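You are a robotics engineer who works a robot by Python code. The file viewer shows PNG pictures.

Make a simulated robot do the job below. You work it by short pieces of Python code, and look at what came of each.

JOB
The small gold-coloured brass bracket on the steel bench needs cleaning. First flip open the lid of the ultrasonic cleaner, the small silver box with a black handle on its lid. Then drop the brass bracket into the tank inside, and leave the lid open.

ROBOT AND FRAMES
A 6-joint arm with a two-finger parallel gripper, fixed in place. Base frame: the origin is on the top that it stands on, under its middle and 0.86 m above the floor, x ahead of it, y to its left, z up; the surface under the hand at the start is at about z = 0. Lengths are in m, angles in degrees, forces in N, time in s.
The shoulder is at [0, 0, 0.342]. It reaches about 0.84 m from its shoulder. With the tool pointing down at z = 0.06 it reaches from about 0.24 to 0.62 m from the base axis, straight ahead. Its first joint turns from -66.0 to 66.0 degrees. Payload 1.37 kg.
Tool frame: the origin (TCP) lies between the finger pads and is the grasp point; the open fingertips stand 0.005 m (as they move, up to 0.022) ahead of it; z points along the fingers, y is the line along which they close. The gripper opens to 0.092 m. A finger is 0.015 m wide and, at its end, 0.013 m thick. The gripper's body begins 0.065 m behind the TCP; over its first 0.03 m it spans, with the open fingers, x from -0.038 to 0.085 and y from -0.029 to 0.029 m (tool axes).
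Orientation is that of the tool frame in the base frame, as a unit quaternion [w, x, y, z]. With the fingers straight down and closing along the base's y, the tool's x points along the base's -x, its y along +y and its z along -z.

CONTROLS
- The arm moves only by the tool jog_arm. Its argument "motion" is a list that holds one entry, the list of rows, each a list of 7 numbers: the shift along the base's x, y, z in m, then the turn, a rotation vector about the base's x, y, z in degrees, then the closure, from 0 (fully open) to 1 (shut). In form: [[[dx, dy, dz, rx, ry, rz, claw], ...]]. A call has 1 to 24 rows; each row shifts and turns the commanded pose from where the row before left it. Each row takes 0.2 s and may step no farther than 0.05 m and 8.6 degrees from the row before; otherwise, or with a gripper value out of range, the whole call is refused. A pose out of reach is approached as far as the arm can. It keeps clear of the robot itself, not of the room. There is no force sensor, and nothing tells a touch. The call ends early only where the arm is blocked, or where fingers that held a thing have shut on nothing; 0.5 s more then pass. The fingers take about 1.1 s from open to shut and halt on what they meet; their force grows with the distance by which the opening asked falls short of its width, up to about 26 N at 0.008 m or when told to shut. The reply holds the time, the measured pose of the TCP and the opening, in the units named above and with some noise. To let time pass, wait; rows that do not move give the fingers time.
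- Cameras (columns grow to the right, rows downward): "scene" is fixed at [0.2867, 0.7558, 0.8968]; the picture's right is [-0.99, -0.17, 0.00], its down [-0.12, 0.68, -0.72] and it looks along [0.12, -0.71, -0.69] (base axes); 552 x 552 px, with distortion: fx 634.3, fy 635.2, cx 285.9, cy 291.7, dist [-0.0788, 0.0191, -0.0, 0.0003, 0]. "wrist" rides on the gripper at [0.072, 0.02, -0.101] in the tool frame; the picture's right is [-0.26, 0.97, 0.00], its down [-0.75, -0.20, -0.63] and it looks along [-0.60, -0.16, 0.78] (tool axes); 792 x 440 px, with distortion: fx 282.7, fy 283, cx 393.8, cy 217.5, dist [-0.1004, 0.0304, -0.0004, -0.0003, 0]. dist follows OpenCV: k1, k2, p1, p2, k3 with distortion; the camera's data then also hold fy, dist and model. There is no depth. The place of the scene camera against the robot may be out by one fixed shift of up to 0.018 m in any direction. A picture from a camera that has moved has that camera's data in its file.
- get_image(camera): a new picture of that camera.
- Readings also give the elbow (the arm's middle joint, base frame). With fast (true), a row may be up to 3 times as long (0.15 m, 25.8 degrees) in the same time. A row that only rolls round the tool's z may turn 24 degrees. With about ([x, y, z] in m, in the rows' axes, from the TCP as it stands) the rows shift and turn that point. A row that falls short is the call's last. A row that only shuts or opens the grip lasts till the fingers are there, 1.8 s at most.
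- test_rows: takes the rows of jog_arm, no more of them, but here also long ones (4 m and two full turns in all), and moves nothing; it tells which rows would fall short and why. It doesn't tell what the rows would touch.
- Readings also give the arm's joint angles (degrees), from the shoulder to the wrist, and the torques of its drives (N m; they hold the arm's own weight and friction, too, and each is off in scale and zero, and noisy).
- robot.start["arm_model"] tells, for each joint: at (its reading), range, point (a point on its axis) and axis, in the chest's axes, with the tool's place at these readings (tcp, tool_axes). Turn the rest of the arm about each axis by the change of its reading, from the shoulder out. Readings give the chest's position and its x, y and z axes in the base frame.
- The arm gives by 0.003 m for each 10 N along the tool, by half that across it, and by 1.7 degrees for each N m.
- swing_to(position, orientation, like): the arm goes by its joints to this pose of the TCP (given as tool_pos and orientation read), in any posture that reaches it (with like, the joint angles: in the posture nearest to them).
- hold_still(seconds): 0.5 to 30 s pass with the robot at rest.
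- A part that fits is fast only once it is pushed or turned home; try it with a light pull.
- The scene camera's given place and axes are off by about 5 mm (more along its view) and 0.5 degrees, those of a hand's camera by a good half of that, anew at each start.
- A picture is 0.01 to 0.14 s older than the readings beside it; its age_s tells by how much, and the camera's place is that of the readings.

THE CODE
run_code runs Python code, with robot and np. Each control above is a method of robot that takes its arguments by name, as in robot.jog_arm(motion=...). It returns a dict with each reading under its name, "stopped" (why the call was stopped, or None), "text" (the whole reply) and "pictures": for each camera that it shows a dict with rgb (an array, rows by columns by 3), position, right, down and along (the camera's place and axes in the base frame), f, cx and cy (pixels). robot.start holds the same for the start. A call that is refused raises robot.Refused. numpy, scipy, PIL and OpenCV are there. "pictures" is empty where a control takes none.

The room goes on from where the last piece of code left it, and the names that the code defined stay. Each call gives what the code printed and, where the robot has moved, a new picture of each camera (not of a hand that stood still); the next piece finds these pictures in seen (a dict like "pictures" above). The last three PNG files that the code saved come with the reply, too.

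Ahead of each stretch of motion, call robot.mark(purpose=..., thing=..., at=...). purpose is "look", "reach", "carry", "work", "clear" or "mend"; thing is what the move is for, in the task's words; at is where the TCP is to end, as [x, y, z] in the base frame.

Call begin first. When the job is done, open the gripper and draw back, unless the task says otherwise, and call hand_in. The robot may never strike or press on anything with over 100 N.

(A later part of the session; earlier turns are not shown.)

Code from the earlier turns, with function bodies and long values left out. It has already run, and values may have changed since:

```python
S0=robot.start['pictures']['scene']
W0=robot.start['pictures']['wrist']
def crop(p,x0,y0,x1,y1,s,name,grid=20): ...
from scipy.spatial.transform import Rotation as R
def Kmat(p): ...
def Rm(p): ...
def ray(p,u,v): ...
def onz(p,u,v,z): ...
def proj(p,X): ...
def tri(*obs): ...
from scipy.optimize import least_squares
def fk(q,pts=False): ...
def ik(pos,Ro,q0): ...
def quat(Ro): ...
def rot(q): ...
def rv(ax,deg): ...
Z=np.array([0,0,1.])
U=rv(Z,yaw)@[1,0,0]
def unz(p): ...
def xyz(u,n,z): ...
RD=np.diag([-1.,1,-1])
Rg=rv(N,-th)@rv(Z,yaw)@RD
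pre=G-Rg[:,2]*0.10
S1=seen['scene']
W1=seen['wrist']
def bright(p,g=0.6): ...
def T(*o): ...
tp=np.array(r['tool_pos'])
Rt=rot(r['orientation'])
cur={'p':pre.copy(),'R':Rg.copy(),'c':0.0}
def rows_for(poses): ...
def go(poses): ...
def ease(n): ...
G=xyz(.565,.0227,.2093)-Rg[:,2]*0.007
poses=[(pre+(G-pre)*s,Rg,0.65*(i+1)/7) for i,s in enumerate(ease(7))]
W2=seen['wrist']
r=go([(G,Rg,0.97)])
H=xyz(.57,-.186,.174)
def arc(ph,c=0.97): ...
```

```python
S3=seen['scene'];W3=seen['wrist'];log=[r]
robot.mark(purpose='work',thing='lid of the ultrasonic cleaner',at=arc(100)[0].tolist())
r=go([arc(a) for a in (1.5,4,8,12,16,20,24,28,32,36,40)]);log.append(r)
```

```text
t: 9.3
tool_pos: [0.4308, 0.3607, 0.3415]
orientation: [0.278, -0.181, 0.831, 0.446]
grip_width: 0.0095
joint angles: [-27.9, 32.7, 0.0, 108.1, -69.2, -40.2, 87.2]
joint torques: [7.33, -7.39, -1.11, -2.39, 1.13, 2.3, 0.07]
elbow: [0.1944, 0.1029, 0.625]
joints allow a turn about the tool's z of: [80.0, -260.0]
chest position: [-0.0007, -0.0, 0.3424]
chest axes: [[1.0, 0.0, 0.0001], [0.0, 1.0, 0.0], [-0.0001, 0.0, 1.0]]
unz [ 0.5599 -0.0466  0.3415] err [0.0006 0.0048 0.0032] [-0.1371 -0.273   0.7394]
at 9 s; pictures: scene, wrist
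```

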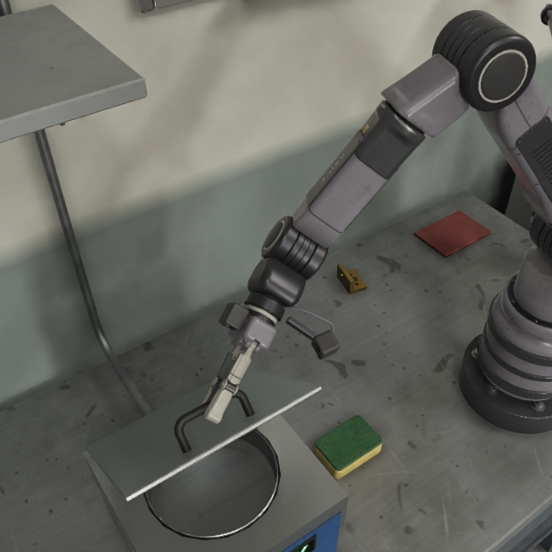

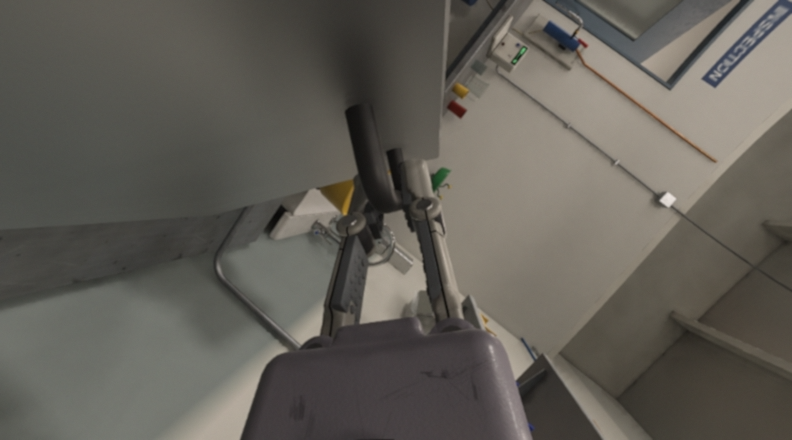

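```python
S4=seen['scene'];W4=seen['wrist']
crop(bright(S4),70,350,360,552,5,'a.png',10)
crop(bright(S3),70,350,360,552,5,'b.png',10)
q=dict(W4);q['rgb']=np.vstack([bright(W3)['rgb'][80:260],bright(W4)['rgb'][80:260]])
crop(q,0,0,480,360,3,'c.png',20)
```

```text
at 9 s; pictures: a.png, b.png, c.png
```

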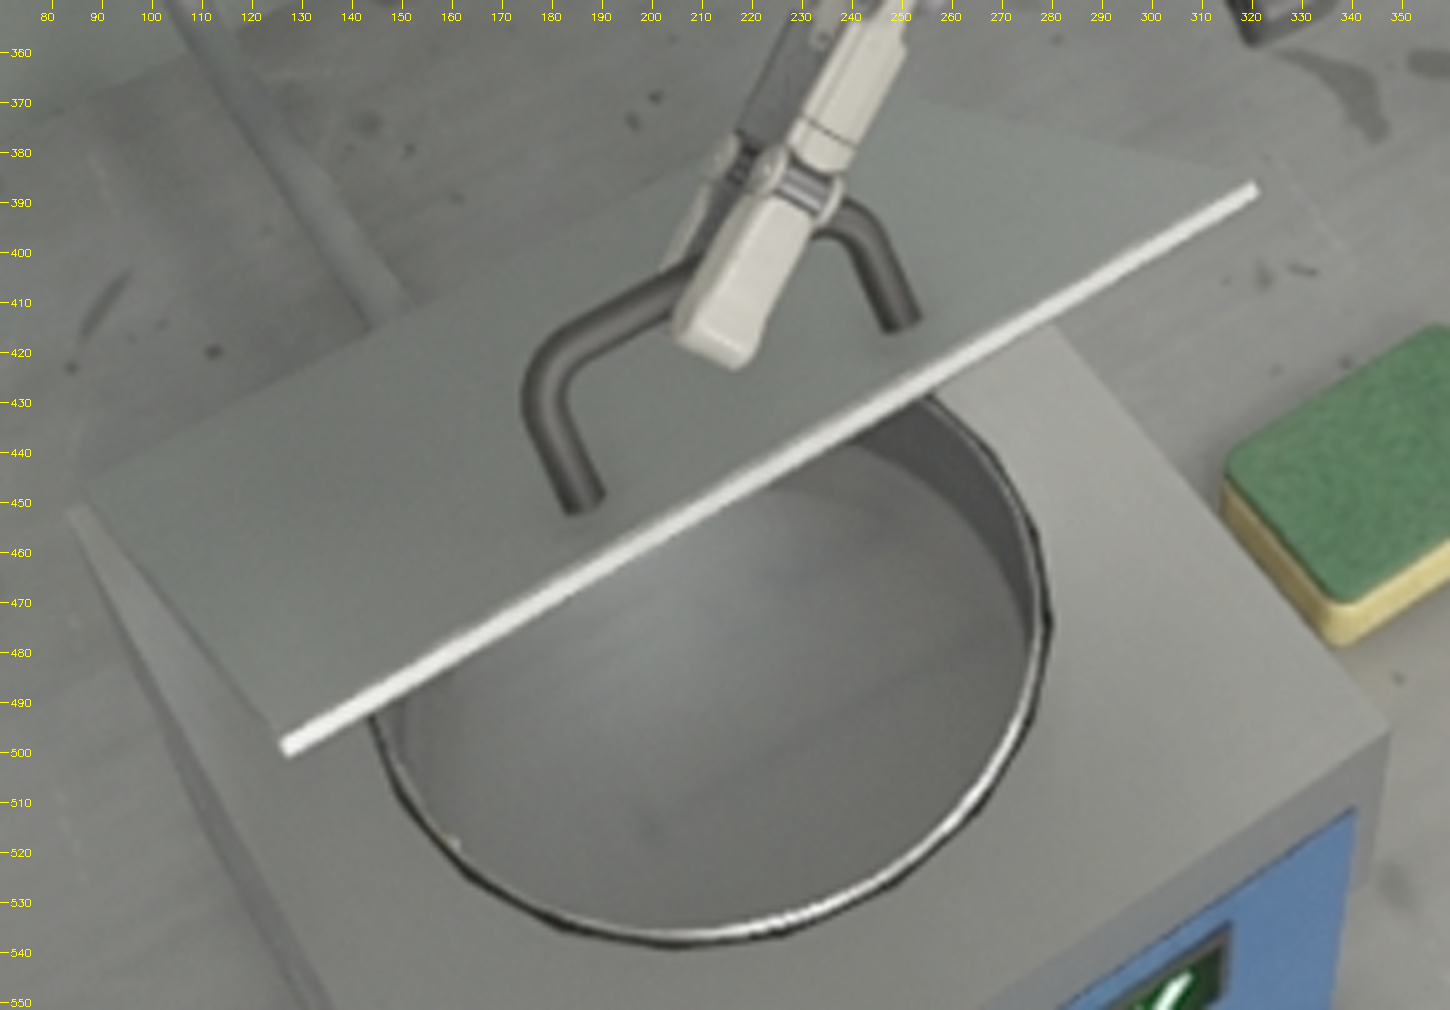

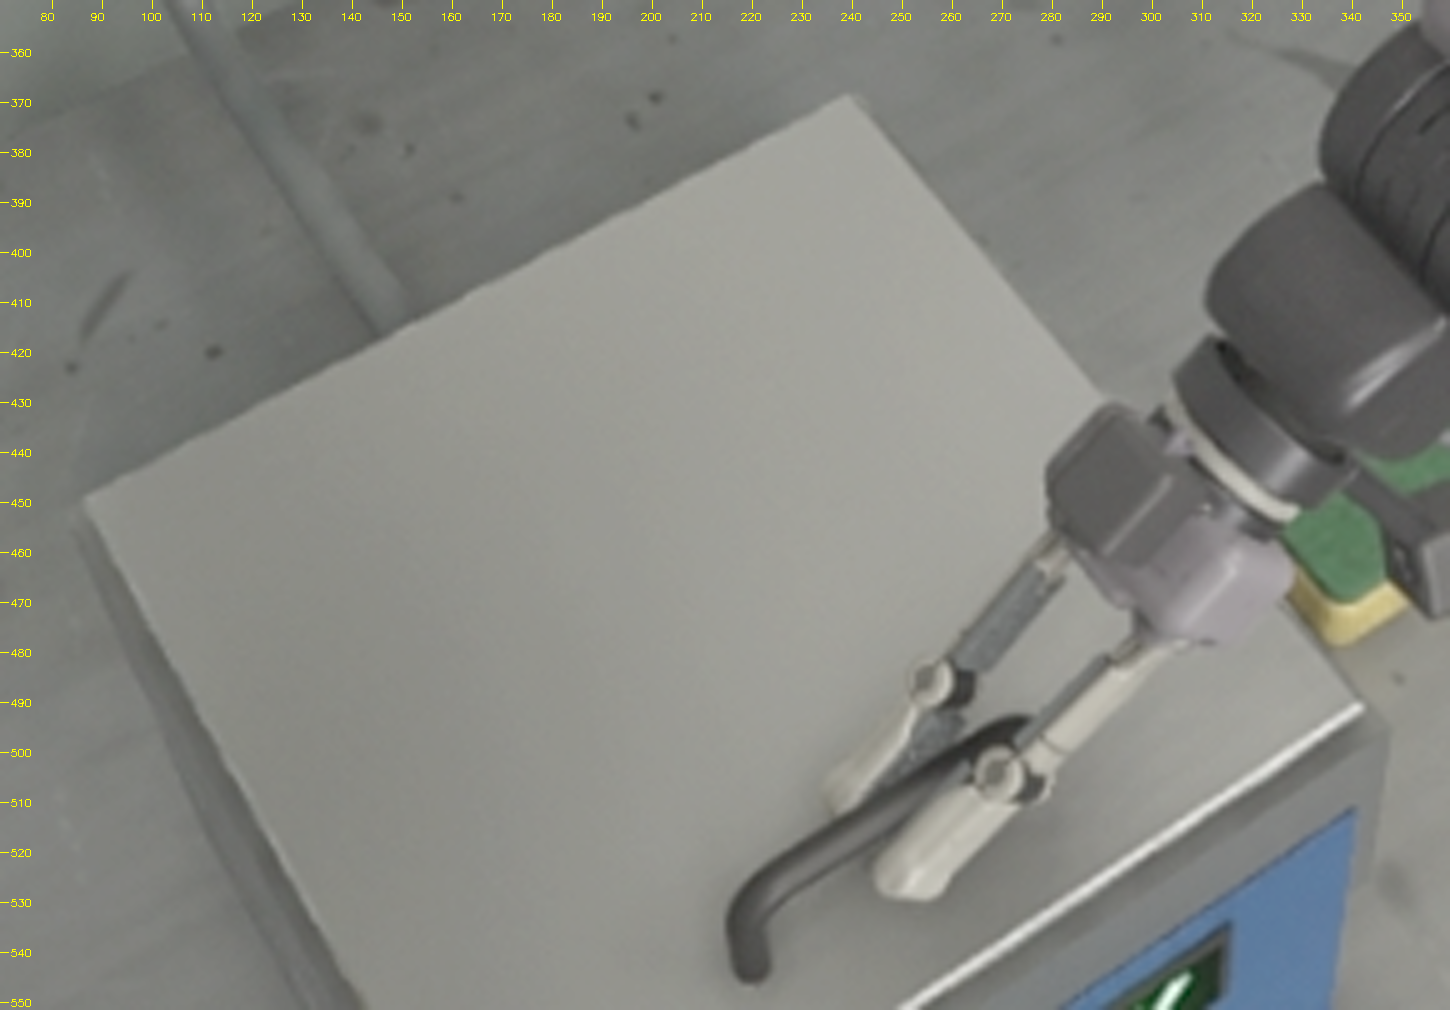

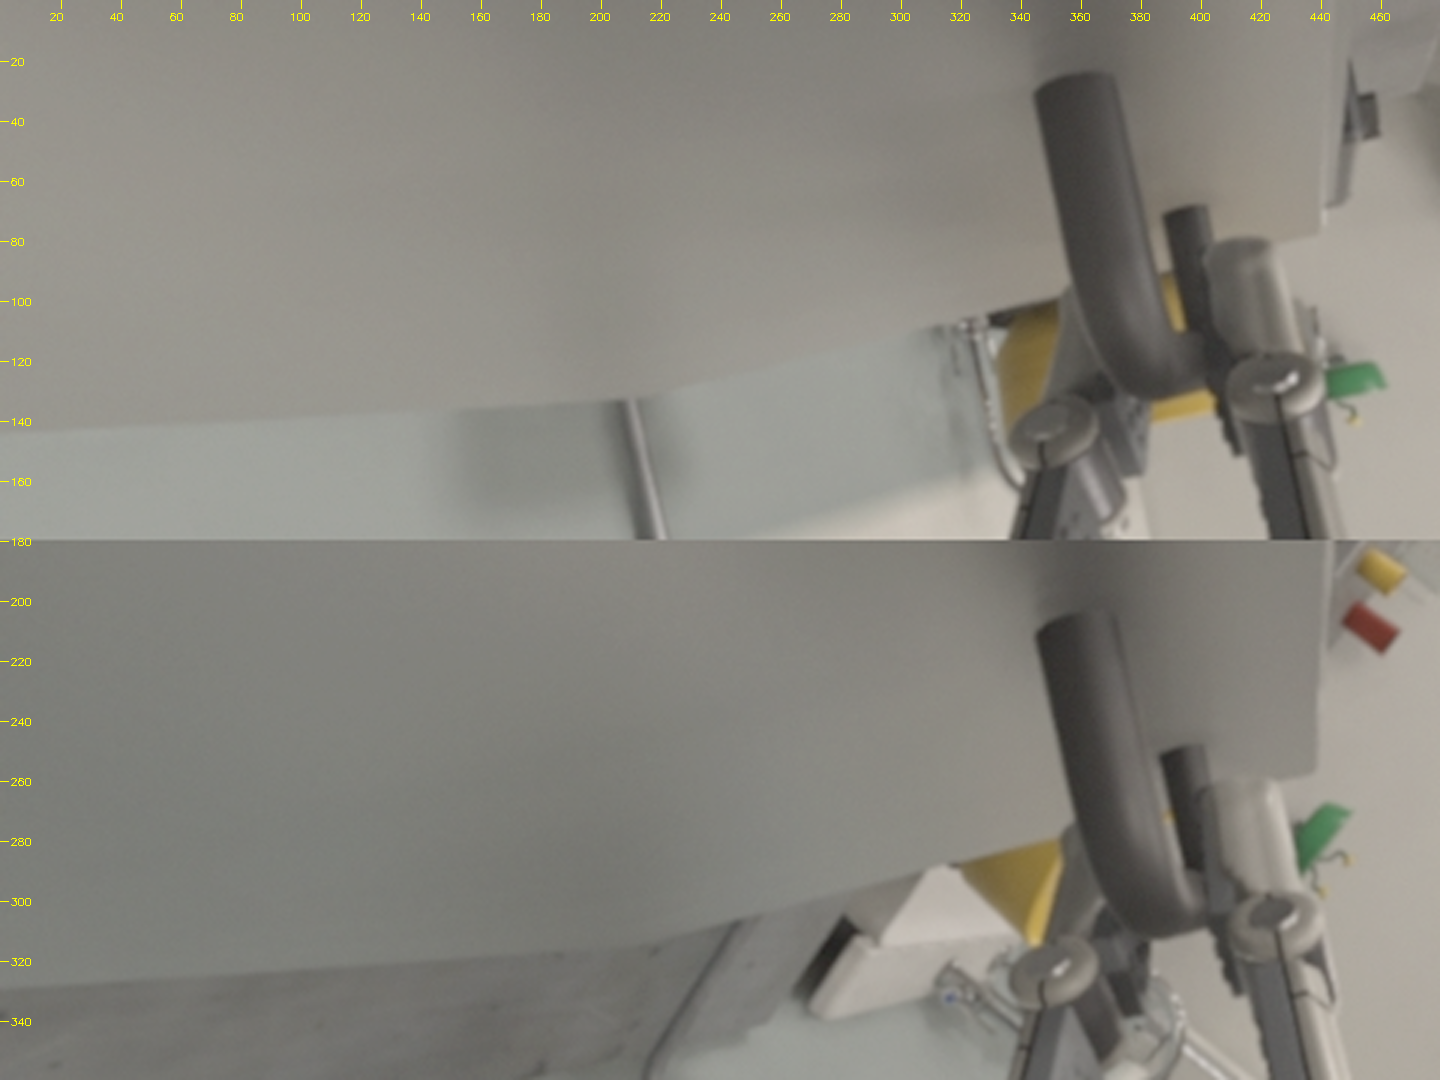

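```python
def onu(p,x,y,u):
    o,d=ray(p,x,y);return unz(o+d*(u-o@U)/(d@U))[1:]
pairs=[('C',onu(S3,341.7,490,.45),onu(S4,320,385.5,.45)),
('foot1',onu(S3,276.5,506.5,.529),onu(S4,250,414.5,.529)),
('foot2',onu(S3,220,543,.609),onu(S4,186.6,450.5,.609)),
('Bs',onu(S3,86.5,449.5,.689),onu(S4,85.5,446.7,.689)),
('Bw',onu(W3,212,212.7,.689),onu(W4,212,214.7,.689)),
('Dw',onu(W3,439.3,157,.689),onu(W4,438.3,157,.689)),
('f1w',onu(W3,359,110,.529),onu(W4,358.8,110,.529)),
('f2w',onu(W3,395,150.5,.609),onu(W4,394,150.5,.609)),
('tcp',unz(log[0]['tool_pos'])[1:],unz(log[1]['tool_pos'])[1:])]
def r2(a): a=np.radians(a);return np.array([[np.cos(a),-np.sin(a)],[np.sin(a),np.cos(a)]])
for nme,p0,p1 in pairs:
    print(nme,p0,p1,[np.linalg.solve(np.eye(2)-r2(a),p1-r2(a)@p0) for a in(38.5,39,39.5)])
# rear edge: plane through wrist cam, ray in n-z
for Wp,px,Sp,sx in((W3,(0,224),S3,(160,411)),(W4,(0,229),S4,(160,407))):
    o,d=ray(Wp,*px);o2,d2=ray(Sp,*sx);o,d,o2,d2=[unz(v)[1:] for v in(o,d,o2,d2)]
    t=np.linalg.solve(np.c_[d,-d2],o2-o);print('rear edge',o+d*t[0])
def jac(q):
    J=[]
    for i in range(7):
        dq=np.array(q,float);dq[i]+=.01;J.append((fk(dq)[0]-fk(q)[0])/np.radians(.01))
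    return np.array([unz(j) for j in J])
print(jac(log[1]['joint angles']))
```

```text
C [0.05   0.1775] [-0.0043  0.3307] [array([-0.1965,  0.1763]), array([-0.1934,  0.1774]), array([-0.1905,  0.1784])]
foot1 [0.0216 0.1774] [-0.0281  0.3119] [array([-0.1957,  0.1736]), array([-0.1931,  0.1746]), array([-0.1905,  0.1756])]
foot2 [0.0202 0.1733] [-0.0295  0.3088] [array([-0.1987,  0.1699]), array([-0.196 ,  0.1709]), array([-0.1934,  0.1719])]
Bs [-0.1905  0.1733] [-0.1887  0.1823] [array([-0.2025,  0.1803]), array([-0.2023,  0.1803]), array([-0.2021,  0.1803])]
Bw [-0.1884  0.1765] [-0.1847  0.1802] [array([-0.1918,  0.1837]), array([-0.1917,  0.1836]), array([-0.1917,  0.1835])]
Dw [0.0521 0.1766] [-0.0009  0.3315] [array([-0.1963,  0.1782]), array([-0.1932,  0.1793]), array([-0.1902,  0.1803])]
f1w [0.0228 0.1779] [-0.0248  0.3141] [array([-0.1961,  0.1779]), array([-0.1934,  0.1788]), array([-0.1908,  0.1798])]
f2w [0.0233 0.1781] [-0.0242  0.3143] [array([-0.1955,  0.1781]), array([-0.1928,  0.179 ]), array([-0.1901,  0.1799])]
tcp [0.022  0.2125] [-0.0466  0.3415] [array([-0.197 ,  0.1787]), array([-0.1945,  0.1801]), array([-0.192 ,  0.1814])]
rear edge [-0.1882  0.1766]
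rear edge [-0.2192  0.1426]
[[-0.0466 -0.5594  0.    ]
 [-0.0005  0.0002 -0.549 ]
 [ 0.      0.      0.    ]
 [-0.2735  0.0825 -0.3297]
 [ 0.074  -0.0688  0.074 ]
 [-0.0033 -0.1437 -0.1303]
 [-0.      0.      0.    ]]
at 9 s; pictures: none, as the robot has not moved
```

```python
H=xyz(.57,-.194,.181)
print(unz(arc(39.2)[0]))
r=go([arc(a) for a in (41.5,45,50,55,60,65,70,75,80,84,87)]);log.append(r)
```

```text
[ 0.5593 -0.0466  0.3431]
t: 11.8
tool_pos: [0.5477, 0.2416, 0.3977]
orientation: [0.069, 0.042, 0.717, 0.692]
grip_width: 0.0095
joint angles: [-5.6, 47.5, 0.0, 82.6, -81.9, -77.6, 136.8]
joint torques: [2.55, -15.6, -1.22, -4.3, 1.41, -0.75, 0.05]
elbow: [0.2825, 0.0249, 0.5619]
joints allow a turn about the tool's z of: [30.0, -310.0]
chest position: [-0.0007, -0.0, 0.3424]
chest axes: [[1.0, 0.0, 0.0], [0.0, 1.0, -0.0001], [0.0, 0.0001, 1.0]]
unz [ 0.5592 -0.2135  0.3977] err [-0.0001  0.0015 -0.0014] [0.0194 0.1193 0.288 ]
at 12 s; pictures: scene, wrist
```

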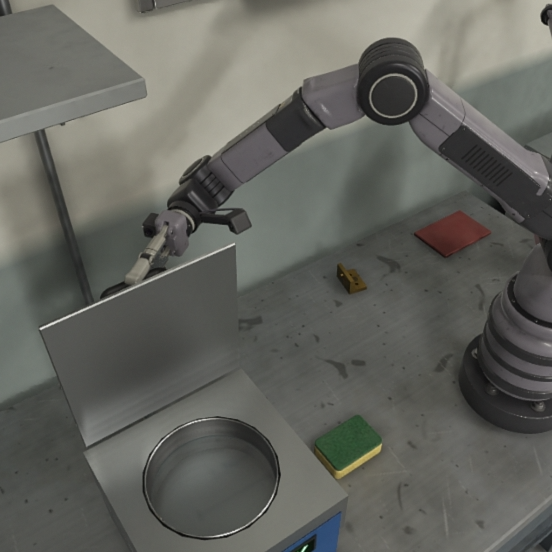

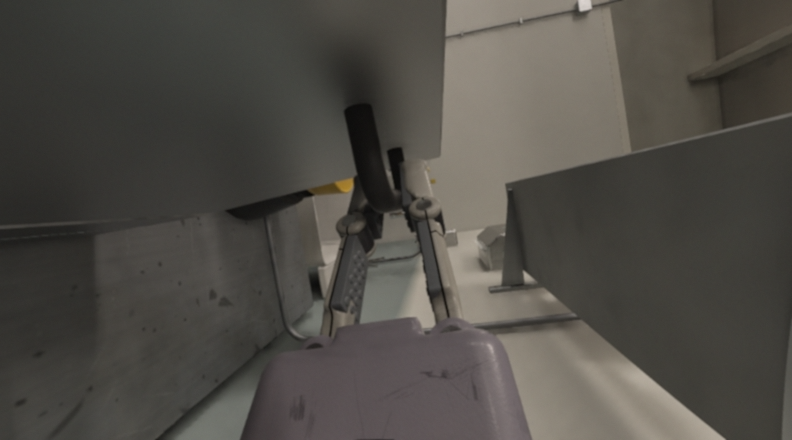

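```python
S5=seen['scene'];W5=seen['wrist']
print('wall bracket',T((W5,489,291),(W1,299,300)))
print('bench rear edge',[unz(onz(W5,*p,0)) for p in[(158,438),(240,362),(280,335)]])
r=go([arc(a) for a in (89,92,94.5,96)]);log.append(r)
```

```text
wall bracket (array([ 1.2295, -0.4855,  0.5148]), [0.0036, 0.0036])
bench rear edge [array([ 0.716 , -0.4722,  0.    ]), array([ 0.8837, -0.4599, -0.    ]), array([ 1.0239, -0.4711,  0.    ])]
t: 12.9
tool_pos: [0.57, 0.221, 0.3926]
orientation: [0.025, 0.083, 0.682, 0.726]
grip_width: 0.0095
joint angles: [-3.1, 52.6, 0.0, 76.6, -79.9, -82.8, 144.7]
joint torques: [7.17, -15.0, -1.07, -5.36, 2.46, 0.64, 0.03]
elbow: [0.3022, 0.0151, 0.5358]
joints allow a turn about the tool's z of: [20.0, -310.0]
chest position: [-0.0007, -0.0, 0.3424]
chest axes: [[1.0, 0.0001, 0.0], [-0.0001, 1.0, -0.0001], [0.0, 0.0001, 1.0]]
unz [ 0.5606 -0.2438  0.3926] err [ 0.0013  0.005  -0.0005] [-0.1083  0.3286  0.5447]
at 13 s; pictures: scene, wrist
```

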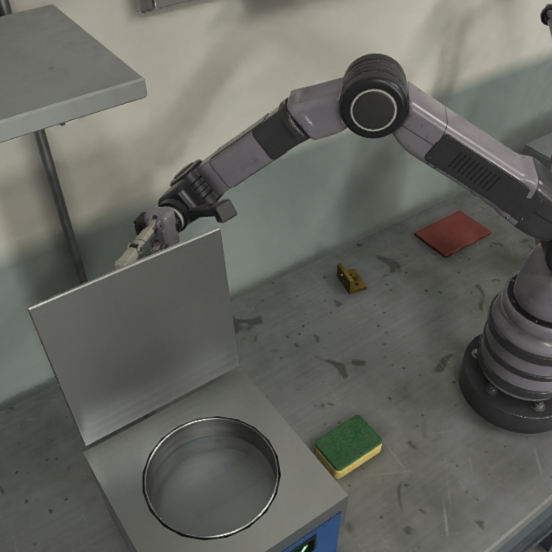

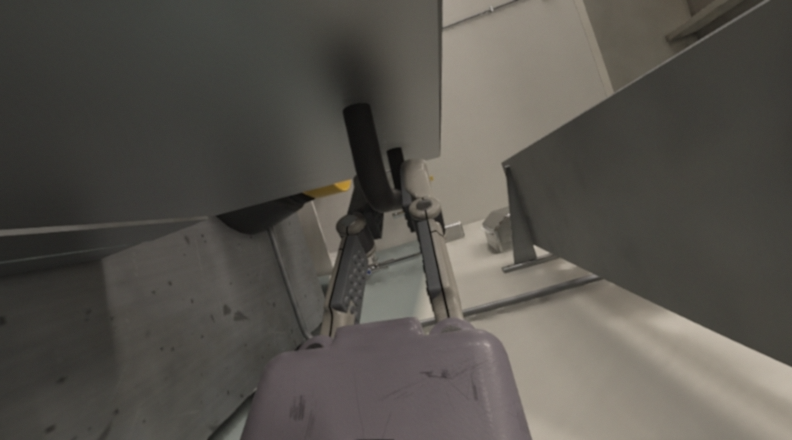

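```python
S6=seen['scene'];W6=seen['wrist']
r=go([arc(94.7)]);log.append(r)
S7=robot.get_image(camera='scene')['pictures']['scene']
q=dict(S6);q['rgb']=np.vstack([bright(s)['rgb'][215:325,15:255] for s in (S6,S7)])
crop(q,0,0,240,220,5,'a.png',10)
for px,u in(((219,229),.45),((29,309),.689)):
    p=onu(S7,*px,u)-unz(H)[1:];print(p,np.linalg.norm(p),np.degrees(np.arctan2(p[1],p[0]))+0.9)
```

```text
t: 13.5
tool_pos: [0.5699, 0.2211, 0.3926]
orientation: [0.034, 0.08, 0.687, 0.722]
grip_width: 0.0095
joint angles: [-3.1, 52.1, 0.0, 77.2, -80.1, -82.0, 143.6]
joint torques: [1.17, -18.38, -1.16, -4.24, 1.28, -1.54, -0.08]
elbow: [0.303, 0.0149, 0.5409]
joints allow a turn about the tool's z of: [20.0, -310.0]
chest position: [-0.0007, -0.0, 0.3424]
chest axes: [[1.0, -0.0001, -0.0001], [0.0001, 1.0, -0.0001], [0.0001, 0.0001, 1.0]]
unz [ 0.5606 -0.2437  0.3926] err [ 0.0013  0.0004 -0.0017] [-0.0252  0.2741  0.06  ]
[-0.0192  0.2378] 0.23855667786745888 95.5061976633309
[-0.0141  0.2414] 0.24178435877346738 94.2442515276613
at 13 s; pictures: scene, wrist, a.png
```

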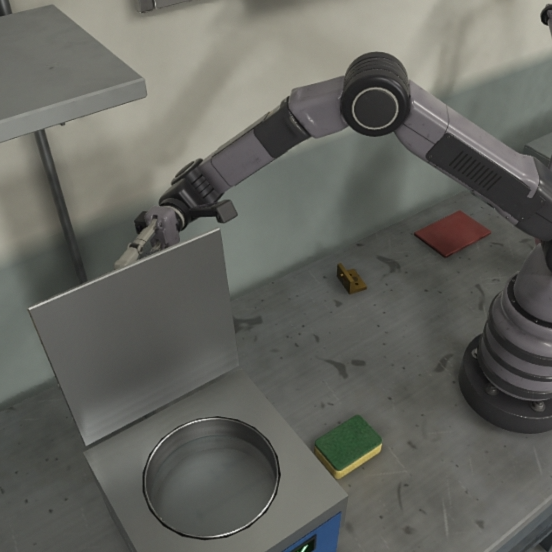

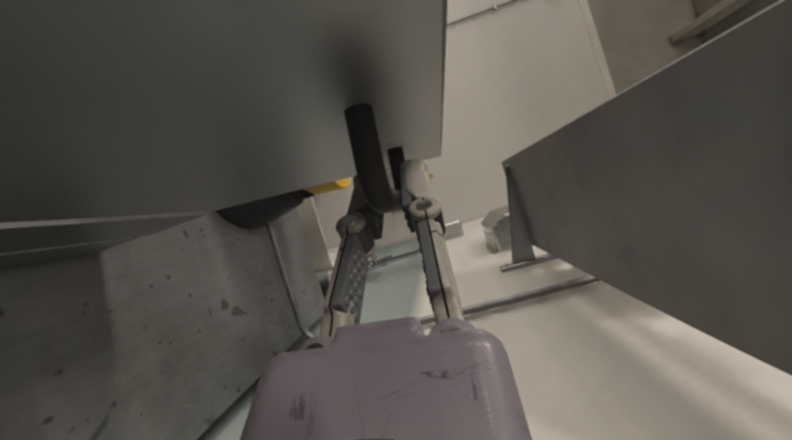

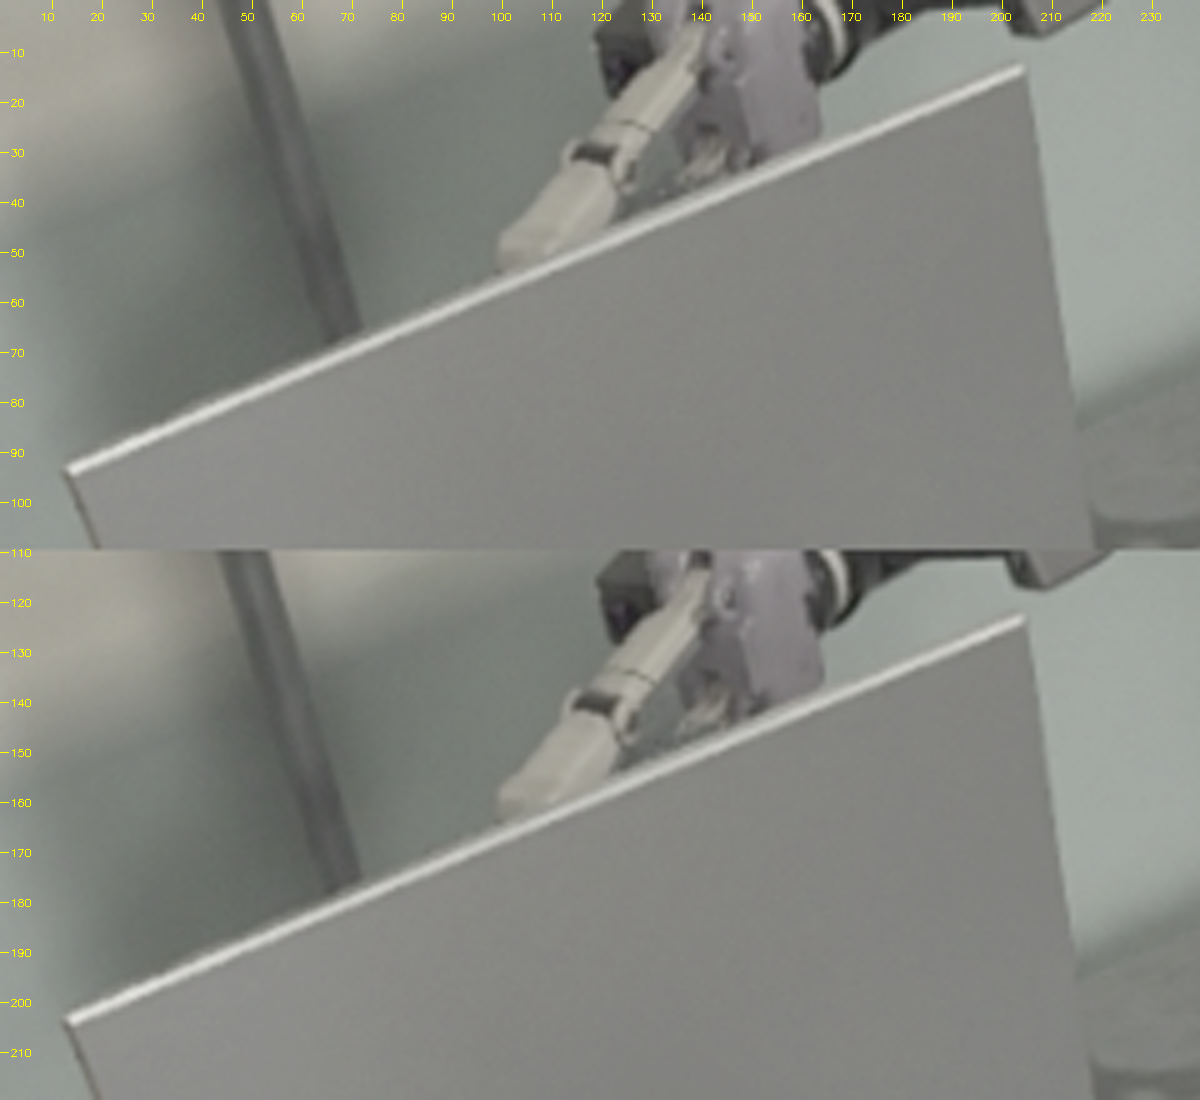

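```python
for Pp,pts in((W0,[(240,43.5,.008),(233.3,57,.008),(246.5,47,.035),(233.8,73,.035)]),(S0,[(356,283.5,.008),(350.3,274.2,.008),(351.5,281,.035),(339,263,.035)])):
    print([onz(Pp,*p) for p in pts])
p0,R0=cur['p'].copy(),cur['R'].copy()
pback=p0+xyz(-.17,-.018,0)
qb,e=ik(pback,R0,r['joint angles']);print(qb,e)
Rb=rv(Z,-57)@RD;pb=np.array([.327,-.207,.13])
qg,e=ik(pb,Rb,[33,20,0,130,0,20,20]);print(qg,e,ik(pb-Z*.095,Rb,qg))
for s in np.linspace(0,1,11):
    p,Ro,P=fk(qb+(qg-qb)*s,1);print(unz(p+Ro[:,2]*.02),unz(P[5]),unz(p+Ro@[.085,.02,-.11]))
```

```text
[array([ 0.301 , -0.2046,  0.008 ]), array([ 0.3174, -0.2302,  0.008 ]), array([ 0.3105, -0.1829,  0.035 ]), array([ 0.3421, -0.2307,  0.035 ])]
[array([ 0.3044, -0.213 ,  0.008 ]), array([ 0.3187, -0.2396,  0.008 ]), array([ 0.3134, -0.1894,  0.035 ]), array([ 0.3441, -0.24  ,  0.035 ])]
[ 13.562   40.038   -0.     104.5747 -91.8007 -94.6656 129.2079] 1.7397779405269058e-07
[ 32.3377  43.434    0.     118.0433   0.0032  18.5184  24.6565] 1.3376012511705834e-07 (array([ 32.3377,  58.293 ,   0.    , 114.4166,   0.0079,   7.286 ,  24.6516]), np.float64(8.650745871060812e-08))
[ 0.4055 -0.2503  0.3953] [ 0.2324 -0.3757  0.3849] [ 0.2504 -0.2596  0.4146]
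[ 0.4185 -0.3056  0.3725] [ 0.2176 -0.379   0.3779] [ 0.2672 -0.2689  0.3889]
[ 0.4145 -0.3643  0.346 ] [ 0.2027 -0.3815  0.3712] [ 0.2789 -0.2877  0.3625]
[ 0.3929 -0.4196  0.3152] [ 0.1879 -0.3833  0.3646] [ 0.2811 -0.3118  0.3352]
[ 0.3554 -0.4651  0.2806] [ 0.173  -0.3845  0.3582] [ 0.2717 -0.3355  0.3077]
[ 0.3061 -0.4952  0.2435] [ 0.1583 -0.3849  0.352 ] [ 0.2515 -0.3534  0.2812]
[ 0.2506 -0.5063  0.2062] [ 0.1436 -0.3846  0.346 ] [ 0.2236 -0.3611  0.2581]
[ 0.1952 -0.4974  0.1714] [ 0.1291 -0.3837  0.3402] [ 0.193  -0.357   0.2407]
[ 0.1463 -0.47    0.142 ] [ 0.1148 -0.3821  0.3346] [ 0.1641 -0.3426  0.2313]
[ 0.109  -0.4279  0.1208] [ 0.1007 -0.3799  0.3292] [ 0.1406 -0.3212  0.231 ]
[ 0.0868 -0.3771  0.11  ] [ 0.0868 -0.3771  0.324 ] [ 0.1237 -0.298   0.24  ]
at 13 s; pictures: none, as the robot has not moved
```

```python
pb=np.array([.315,-.187,.135]);qg,e=ik(pb,Rb,[33,20,0,130,0,20,20]);print(qg,unz(pb))
pback=p0+xyz(-.15,-.018,0);qb,e=ik(pback,R0,r['joint angles'])
qm=np.array([23,32,0,126,-62,-42,88.])
def show(qa,qb_,n):
  for s in np.linspace(0,1,n):
    p,Ro,P=fk(qa+(qb_-qa)*s,1)
    tips=[unz(p+Ro@[x,y,z])[1] for x in(-.012,.012) for y,z in((-.04,.022),(.04,.022),(-.045,-.02),(.045,-.02))]
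    print(unz(p),round(min(tips),3),unz(P[5]),unz(p+Ro@[.085,.02,-.11]))
show(qb,qm,7);print();show(qm,qg,9)
```

```text
[ 30.6984  41.27     0.     122.7342   0.0037  15.9915  26.2953] [ 0.0924 -0.3545  0.135 ]
[ 0.4093 -0.2621  0.3943] -0.287 [ 0.2524 -0.3758  0.3849] [ 0.2704 -0.2596  0.4146]
[ 0.4067 -0.288   0.3782] -0.308 [ 0.2312 -0.3705  0.3835] [ 0.2714 -0.2574  0.4003]
[ 0.3965 -0.3144  0.3596] -0.336 [ 0.2103 -0.3638  0.3823] [ 0.2701 -0.2585  0.3847]
[ 0.3785 -0.339   0.3388] -0.361 [ 0.1899 -0.3557  0.3814] [ 0.265  -0.2615  0.368 ]
[ 0.3526 -0.3599  0.3163] -0.382 [ 0.1701 -0.3463  0.3807] [ 0.2549 -0.265   0.3506]
[ 0.3196 -0.3748  0.2929] -0.4 [ 0.151  -0.3355  0.3803] [ 0.2392 -0.267   0.3332]
[ 0.2807 -0.3821  0.2693] -0.408 [ 0.1326 -0.3234  0.3801] [ 0.2182 -0.2656  0.3167]

[ 0.2807 -0.3821  0.2693] -0.408 [ 0.1326 -0.3234  0.3801] [ 0.2182 -0.2656  0.3167]
[ 0.2547 -0.4051  0.2489] -0.432 [ 0.1281 -0.3279  0.374 ] [ 0.2102 -0.2813  0.298 ]
[ 0.2255 -0.4202  0.2282] -0.445 [ 0.1234 -0.3322  0.3678] [ 0.1985 -0.293   0.2811]
[ 0.1951 -0.4269  0.2079] -0.449 [ 0.1186 -0.3364  0.3615] [ 0.1845 -0.2998  0.2666]
[ 0.1656 -0.4252  0.1886] -0.447 [ 0.1136 -0.3404  0.3551] [ 0.1698 -0.3016  0.255 ]
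[ 0.1391 -0.4158  0.171 ] -0.439 [ 0.1085 -0.3442  0.3487] [ 0.1559 -0.2988  0.2469]
[ 0.1172 -0.3997  0.1558] -0.423 [ 0.1032 -0.3478  0.3422] [ 0.1441 -0.2925  0.2425]
[ 0.1014 -0.3786  0.1436] -0.401 [ 0.0978 -0.3512  0.3356] [ 0.1351 -0.2842  0.2419]
[ 0.0924 -0.3545  0.135 ] -0.375 [ 0.0924 -0.3544  0.329 ] [ 0.1292 -0.2753  0.245 ]
at 13 s; pictures: none, as the robot has not moved
```

```python
from scipy.interpolate import PchipInterpolator
qs,_=ik(p0,R0,r['joint angles']);qa,_=ik(p0+xyz(-.05,-.016,0),R0,qs);qb,_=ik(p0+xyz(-.13,-.02,0),R0,qa)
qm1=np.array([20,31,0,125,-72,-52,98.]);qm=np.array([24,33,0,129,-34,-20,60.])
show(qm,qg,7)
sp=PchipInterpolator([0,.17,.36,.7,1],np.array([qs,qa,qb,qm1,qm]))
off=p0-fk(qs)[0]
ret=[]
for s in np.arange(1,17)/16:
    p,Ro,P=fk(sp(s),1);ret.append((p,Ro,0.5));print(unz(p),unz(p+Ro[:,2]*.022),unz(P[5]),unz(p+Ro@[.095,.02,-.10]))
rows=np.array(rows_for(ret));print(np.linalg.norm(rows[:,:3],axis=1),np.linalg.norm(rows[:,3:6],axis=1))
print(robot.test_rows(motion=[rows.tolist()])['text'])
```

```text
[ 0.1965 -0.4015  0.2113] -0.424 [ 0.1224 -0.3138  0.3676] [ 0.1848 -0.2751  0.2712]
[ 0.1723 -0.4039  0.1948] -0.425 [ 0.118  -0.321   0.3615] [ 0.1728 -0.2804  0.2614]
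[ 0.1498 -0.4013  0.1794] -0.423 [ 0.1134 -0.3281  0.3553] [ 0.1613 -0.2827  0.2537]
[ 0.1299 -0.3943  0.1655] -0.417 [ 0.1086 -0.335   0.349 ] [ 0.1508 -0.2827  0.2482]
[ 0.1133 -0.3835  0.1533] -0.406 [ 0.1034 -0.3417  0.3424] [ 0.1418 -0.281   0.2449]
[ 0.1007 -0.3699  0.143 ] -0.391 [ 0.098  -0.3482  0.3358] [ 0.1346 -0.2783  0.2439]
[ 0.0924 -0.3545  0.135 ] -0.375 [ 0.0924 -0.3544  0.329 ] [ 0.1292 -0.2753  0.245 ]
[ 0.5432 -0.2505  0.3946] [ 0.561  -0.2377  0.3956] [ 0.3863 -0.3643  0.3849] [ 0.4065 -0.2342  0.4159]
[ 0.5244 -0.2564  0.3944] [ 0.5422 -0.2435  0.3955] [ 0.3675 -0.3701  0.3849] [ 0.3876 -0.2401  0.4158]
[ 0.5029 -0.2612  0.3943] [ 0.5207 -0.2483  0.3953] [ 0.3461 -0.375   0.3849] [ 0.3662 -0.2449  0.4157]
[ 0.4757 -0.2631  0.3939] [ 0.4934 -0.25    0.3949] [ 0.3203 -0.3787  0.3848] [ 0.3389 -0.2485  0.4158]
[ 0.4474 -0.2632  0.394 ] [ 0.4649 -0.25    0.3951] [ 0.2924 -0.3796  0.3848] [ 0.3104 -0.2493  0.416 ]
[ 0.4247 -0.2649  0.3941] [ 0.4426 -0.2522  0.3951] [ 0.2664 -0.3767  0.385 ] [ 0.2881 -0.2467  0.4154]
[ 0.408  -0.2721  0.3877] [ 0.4271 -0.2611  0.3879] [ 0.2397 -0.3685  0.3864] [ 0.2743 -0.2401  0.4104]
[ 0.3923 -0.2845  0.3728] [ 0.4127 -0.2764  0.371 ] [ 0.2126 -0.356   0.3885] [ 0.2659 -0.2322  0.3994]
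[ 0.3733 -0.3006  0.3512] [ 0.3943 -0.296   0.3467] [ 0.1877 -0.3414  0.3903] [ 0.2592 -0.227   0.3826]
[ 0.3499 -0.3182  0.3264] [ 0.3706 -0.3171  0.3191] [ 0.1672 -0.3281  0.3908] [ 0.2513 -0.2263  0.3619]
[ 0.3258 -0.3363  0.303 ] [ 0.3454 -0.3381  0.2932] [ 0.1529 -0.3199  0.3893] [ 0.2423 -0.2312  0.3404]
[ 0.3043 -0.3554  0.2835] [ 0.3224 -0.3597  0.2719] [ 0.144  -0.3174  0.386 ] [ 0.2341 -0.2408  0.3206]
[ 0.2796 -0.3738  0.2658] [ 0.2958 -0.3804  0.2525] [ 0.1362 -0.3153  0.3826] [ 0.2245 -0.2512  0.3029]
[ 0.2522 -0.3889  0.2484] [ 0.266  -0.3974  0.2336] [ 0.1298 -0.3138  0.3788] [ 0.2134 -0.2607  0.287 ]
[ 0.2236 -0.3986  0.2304] [ 0.2348 -0.4083  0.2141] [ 0.125  -0.3132  0.374 ] [ 0.2015 -0.2676  0.2723]
[ 0.1965 -0.4015  0.2113] [ 0.2048 -0.4115  0.1935] [ 0.1224 -0.3138  0.3676] [ 0.19   -0.2707  0.2589]
[0.0174 0.0197 0.022  0.0272 0.0284 0.0227 0.0192 0.025  0.033  0.0384 0.0381 0.0348 0.0356 0.0358 0.0351 0.0334] [ 0.0638  0.0358  0.0585  0.6982  0.2992  1.7741  6.1297  9.8953 11.9061 12.2021 10.8655  9.1389  9.0226  8.8773  8.6268  8.2965]
every row is in reach
at 13 s; pictures: scene, wrist
```

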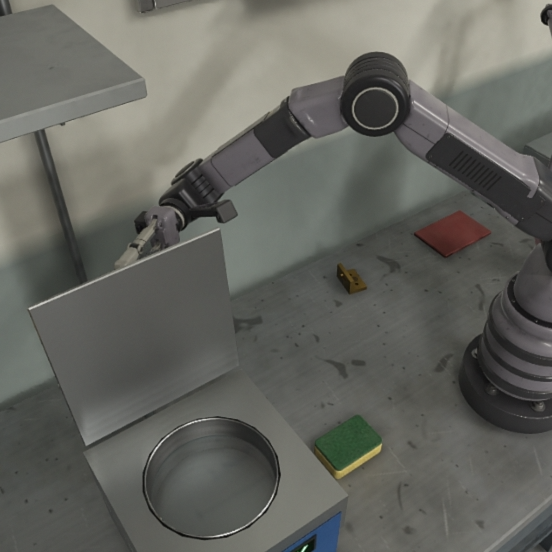

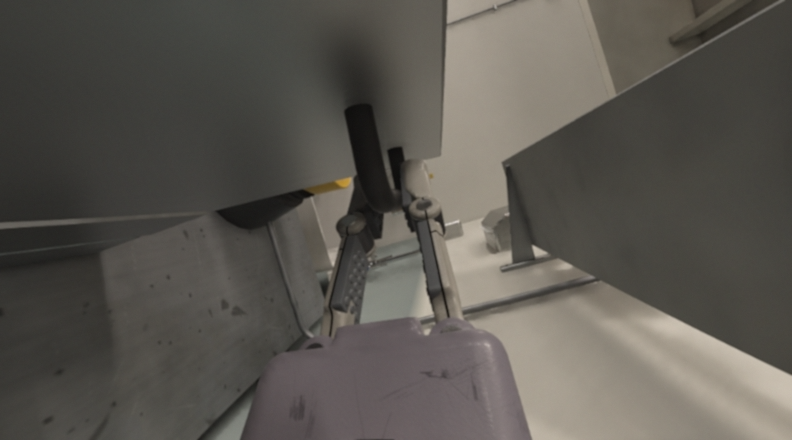

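```python
def resample(f,n,dp=.035,da=7.5,w=None):
    ss=np.linspace(0,1,201);Ps=[f(s) for s in ss]
    d=[max(np.linalg.norm(b[0]-a[0])/dp,np.degrees(R.from_matrix(b[1]@a[1].T).magnitude())/da) for a,b in zip(Ps,Ps[1:])]
    L=np.r_[0,np.cumsum(d)]
    w=np.ones(n) if w is None else np.array(w,float)
    return [f(np.interp(t*L[-1],L,ss)) for t in np.cumsum(w)/w.sum()]
ret=[(p,R.from_matrix(Ro).as_matrix(),0.55) for p,Ro in resample(lambda s:fk(sp(s)),18,w=[.4,.8]+[1]*15+[.7])]
rows=np.array(rows_for(ret));print(np.linalg.norm(rows[:,:3],axis=1).max(),np.linalg.norm(rows[:,3:6],axis=1).max())
robot.mark(purpose='clear',thing='lid of the ultrasonic cleaner',at=ret[-1][0].tolist())
r=go([(p0,R0,0.55)]+ret)
if not r['stopped'] and np.abs(np.array(r['joint angles'])-qm).max()<6:
    robot.mark(purpose='reach',thing='brass bracket',at=[.327,-.207,.035])
    r=robot.swing_to(position=pb.tolist(),orientation=quat(Rb),like=qg.tolist());print(r['text'])
    cur.update(p=pb.copy(),R=Rb.copy())
```

```text
0.0343987978422563 7.3694187655604475
t: 18.4
tool_pos: [0.4223, -0.1488, 0.2128]
orientation: [0.293, 0.388, 0.868, 0.1]
grip_width: 0.0415
joint angles: [24.0, 32.9, 0.0, 128.7, -34.5, -19.5, 60.4]
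joint torques: [-0.57, -10.5, -1.35, -2.1, 0.19, -0.35, -0.04]
elbow: [0.2017, -0.0893, 0.6264]
joints allow a turn about the tool's z of: [110.0, -230.0]
chest position: [-0.0007, -0.0, 0.3424]
chest axes: [[1.0, 0.0, 0.0], [0.0, 1.0, 0.0], [0.0, 0.0, 1.0]]
unz [ 0.1955 -0.4028  0.2128] err [-0.0009 -0.0013  0.0015] [ 0.1205  0.1786 -0.0171]
t: 19.8
tool_pos: [0.3153, -0.1884, 0.1353]
orientation: [0.001, 0.479, 0.878, 0.0]
grip_width: 0.0415
joint angles: [30.7, 41.3, 0.0, 122.8, -0.3, 15.9, 26.8]
joint torques: [-0.85, -10.22, -1.27, -1.61, -0.03, 0.11, 0.05]
elbow: [0.224, -0.1333, 0.5921]
chest position: [-0.0007, -0.0, 0.3424]
chest axes: [[1.0, 0.0, 0.0], [0.0, 1.0, 0.0], [0.0, 0.0, 1.0]]
at 20 s; pictures: scene, wrist
```

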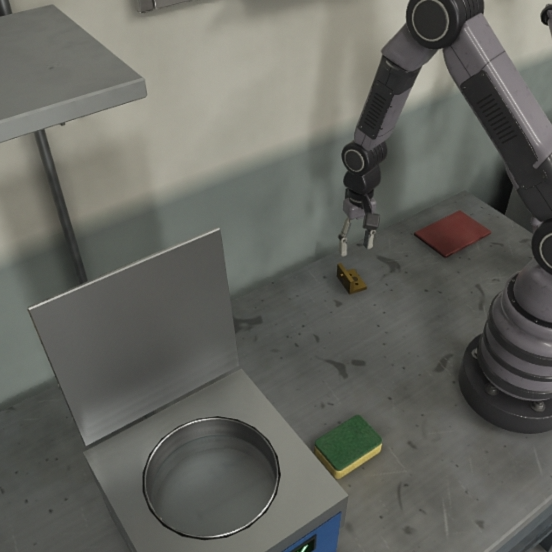

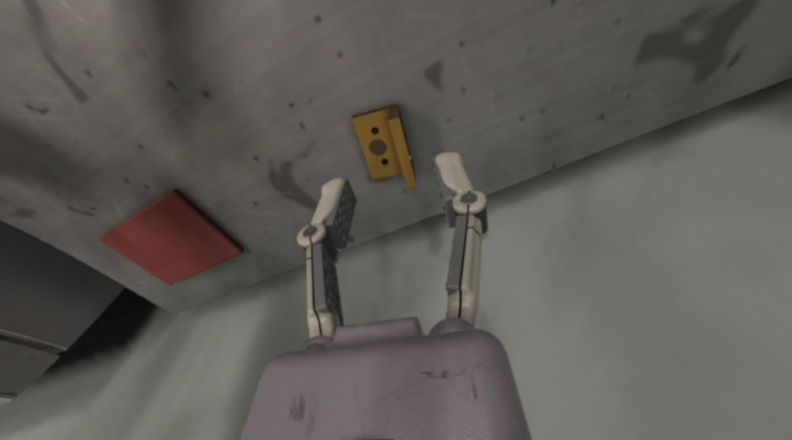

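```python
S8=seen['scene'];W8=seen['wrist']
crop(bright(W8),335,90,435,200,9,'a.png',10)
crop(bright(S8),120,400,300,552,6,'b.png',10)
crop(bright(S8),320,215,400,305,10,'c.png',10)
tp=np.array(r['tool_pos']);Rt=rot(r['orientation'])
print(proj(S8,[tp+Rt@[0,s*.021,.02] for s in(1,-1)]),proj(W8,[tp+Rt@[0,s*.021,.02] for s in(1,-1)]))
```

```text
[[343.661  253.1869]
 [363.0699 247.6967]] [[436.8359 177.6164]
 [355.5983 196.2174]]
at 20 s; pictures: a.png, b.png, c.png
```

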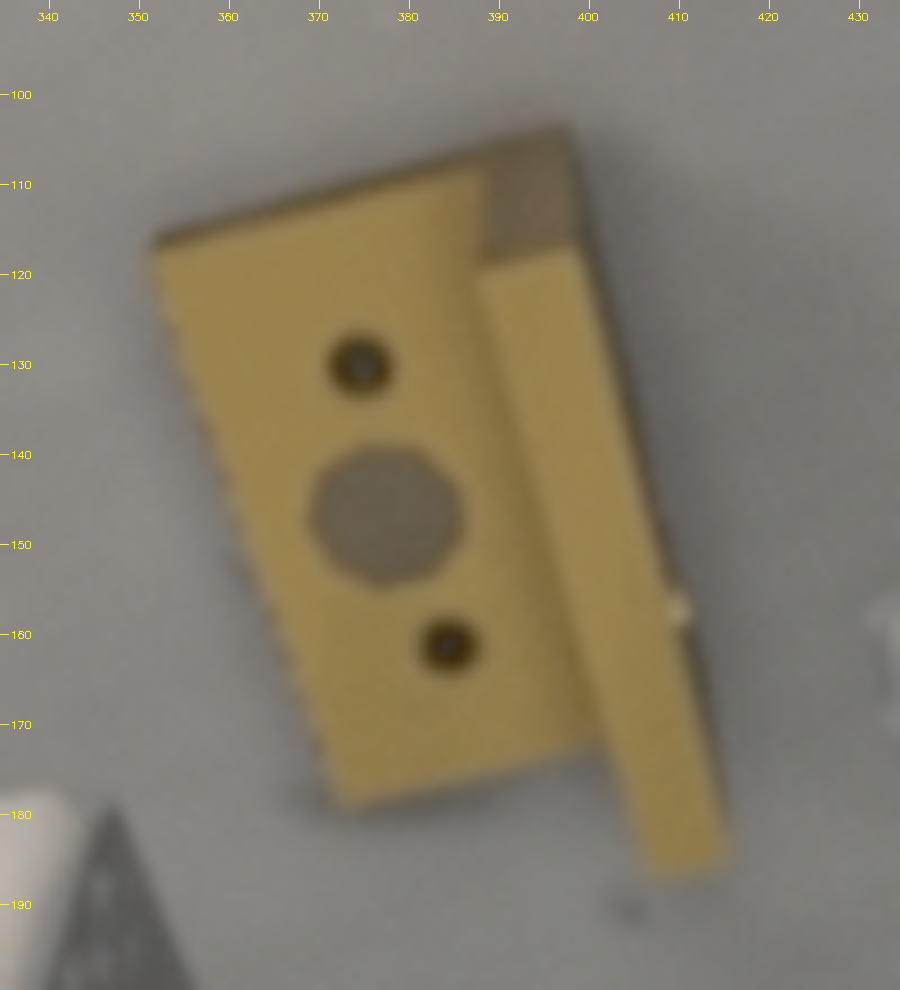

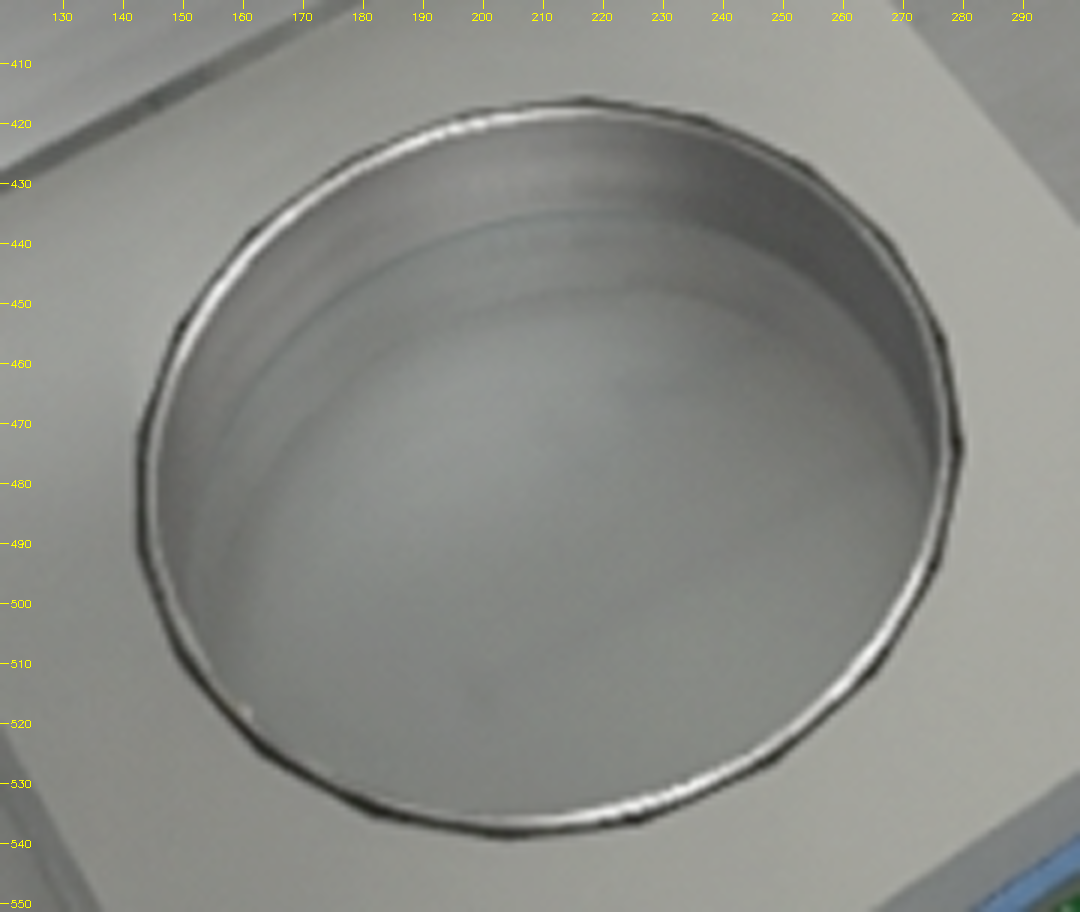

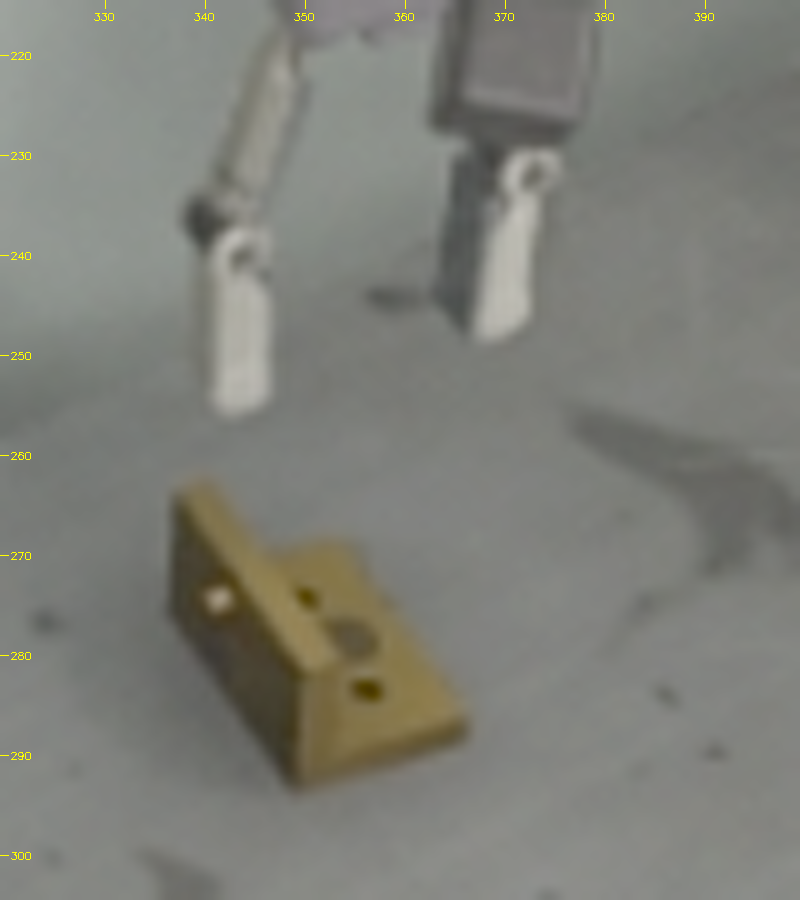

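```python
for nme,w,s,w0 in [('hole1',(374.7,130.2),(356,283.5),(240,43.5)),('hole2',(384.5,161.2),(350.3,274.2),(233.3,57)),('top1',(393.5,118),(351.5,281),(246.5,47)),('top2',(411,187),(338.8,263),(233.8,73)),('base',(398,103.2),(349,293.7),(256,45.5)),('fl',(351,117.7),(366,286),(236.5,31))]:
    print(nme,tri((W8,*w),(S8,*s)),tri((W8,*w),(S8,s[0]-1.3,s[1]+1)),tri((W8,*w),(S8,*s),(W0,*w0)))
b0=onz(W8,398,103.2,0);print(b0,onz(W8,352,115.2,0))
for z in(.028,.032,.036): print(z,onz(W8,399,116.7,z),onz(W8,393.5,118,z),onz(W8,411,187,z))
rim=np.array([unz(onz(S8,*p,.171)) for p in[(200,419.5),(153,457),(144.5,485),(160,519),(220,535),(266,506),(277.5,474),(254,428)]])
s=least_squares(lambda x:np.hypot(rim[:,0]-x[0],rim[:,1]-x[1])-x[2],[.57,-.07,.09]);print(s.x,s.fun);TC=s.x
for px in((222,434.5),(224,447.5)):
    print([(z,round(float(np.linalg.norm(unz(onz(S8,*px,z))[:2]-TC[:2])),3)) for z in(.14,.13,.12,.11,.1,.09,.08)])
```

```text
hole1 (array([ 0.3036, -0.2016,  0.0184]), [0.0006, 0.0006]) (array([ 0.3049, -0.2038,  0.0132]), [0.0017, 0.0017]) (array([ 0.3028, -0.1998,  0.02  ]), [0.001, 0.0014, 0.0017])
hole2 (array([ 0.3179, -0.2236,  0.0222]), [0.0003, 0.0003]) (array([ 0.3196, -0.2272,  0.0155]), [0.0012, 0.0012]) (array([ 0.3177, -0.2227,  0.023 ]), [0.0004, 0.0004, 0.0005])
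top1 (array([ 0.3123, -0.1793,  0.0441]), [0.0008, 0.0008]) (array([ 0.3138, -0.181 ,  0.0392]), [0.0018, 0.0018]) (array([ 0.3117, -0.1786,  0.0448]), [0.0004, 0.0014, 0.0011])
top2 (array([ 0.3428, -0.2288,  0.0438]), [0.0012, 0.0012]) (array([ 0.3452, -0.2334,  0.0364]), [0.0017, 0.0017]) (array([ 0.3421, -0.2257,  0.0464]), [0.0015, 0.0017, 0.0013])
base (array([ 0.3153, -0.1783,  0.0098]), [0.0004, 0.0004]) (array([ 0.3168, -0.1797,  0.005 ]), [0.0014, 0.0014]) (array([ 0.3145, -0.1769,  0.0109]), [0.001, 0.0011, 0.0018])
fl (array([ 0.2831, -0.1969,  0.0191]), [0.0004, 0.0004]) (array([ 0.2842, -0.1985,  0.0146]), [0.0016, 0.0016]) (array([ 0.2827, -0.195 ,  0.0206]), [0.0013, 0.0008, 0.0017])
[ 0.3159 -0.181   0.    ] [ 0.2823 -0.2018  0.    ]
0.028 [ 0.3167 -0.1823  0.028 ] [ 0.3132 -0.1845  0.028 ] [ 0.3457 -0.2374  0.028 ]
0.032 [ 0.3162 -0.1811  0.032 ] [ 0.3127 -0.1832  0.032 ] [ 0.3447 -0.2351  0.032 ]
0.036 [ 0.3157 -0.1798  0.036 ] [ 0.3123 -0.1818  0.036 ] [ 0.3436 -0.2327  0.036 ]
[ 0.5689 -0.0673  0.0851] [ 0.0006 -0.0026  0.001   0.0012  0.0002 -0.0009 -0.0006  0.0012]
[(0.14, 0.079), (0.13, 0.086), (0.12, 0.092), (0.11, 0.099), (0.1, 0.106), (0.09, 0.112), (0.08, 0.119)]
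[(0.14, 0.059), (0.13, 0.065), (0.12, 0.071), (0.11, 0.077), (0.1, 0.084), (0.09, 0.09), (0.08, 0.096)]
at 20 s; pictures: none, as the robot has not moved
```

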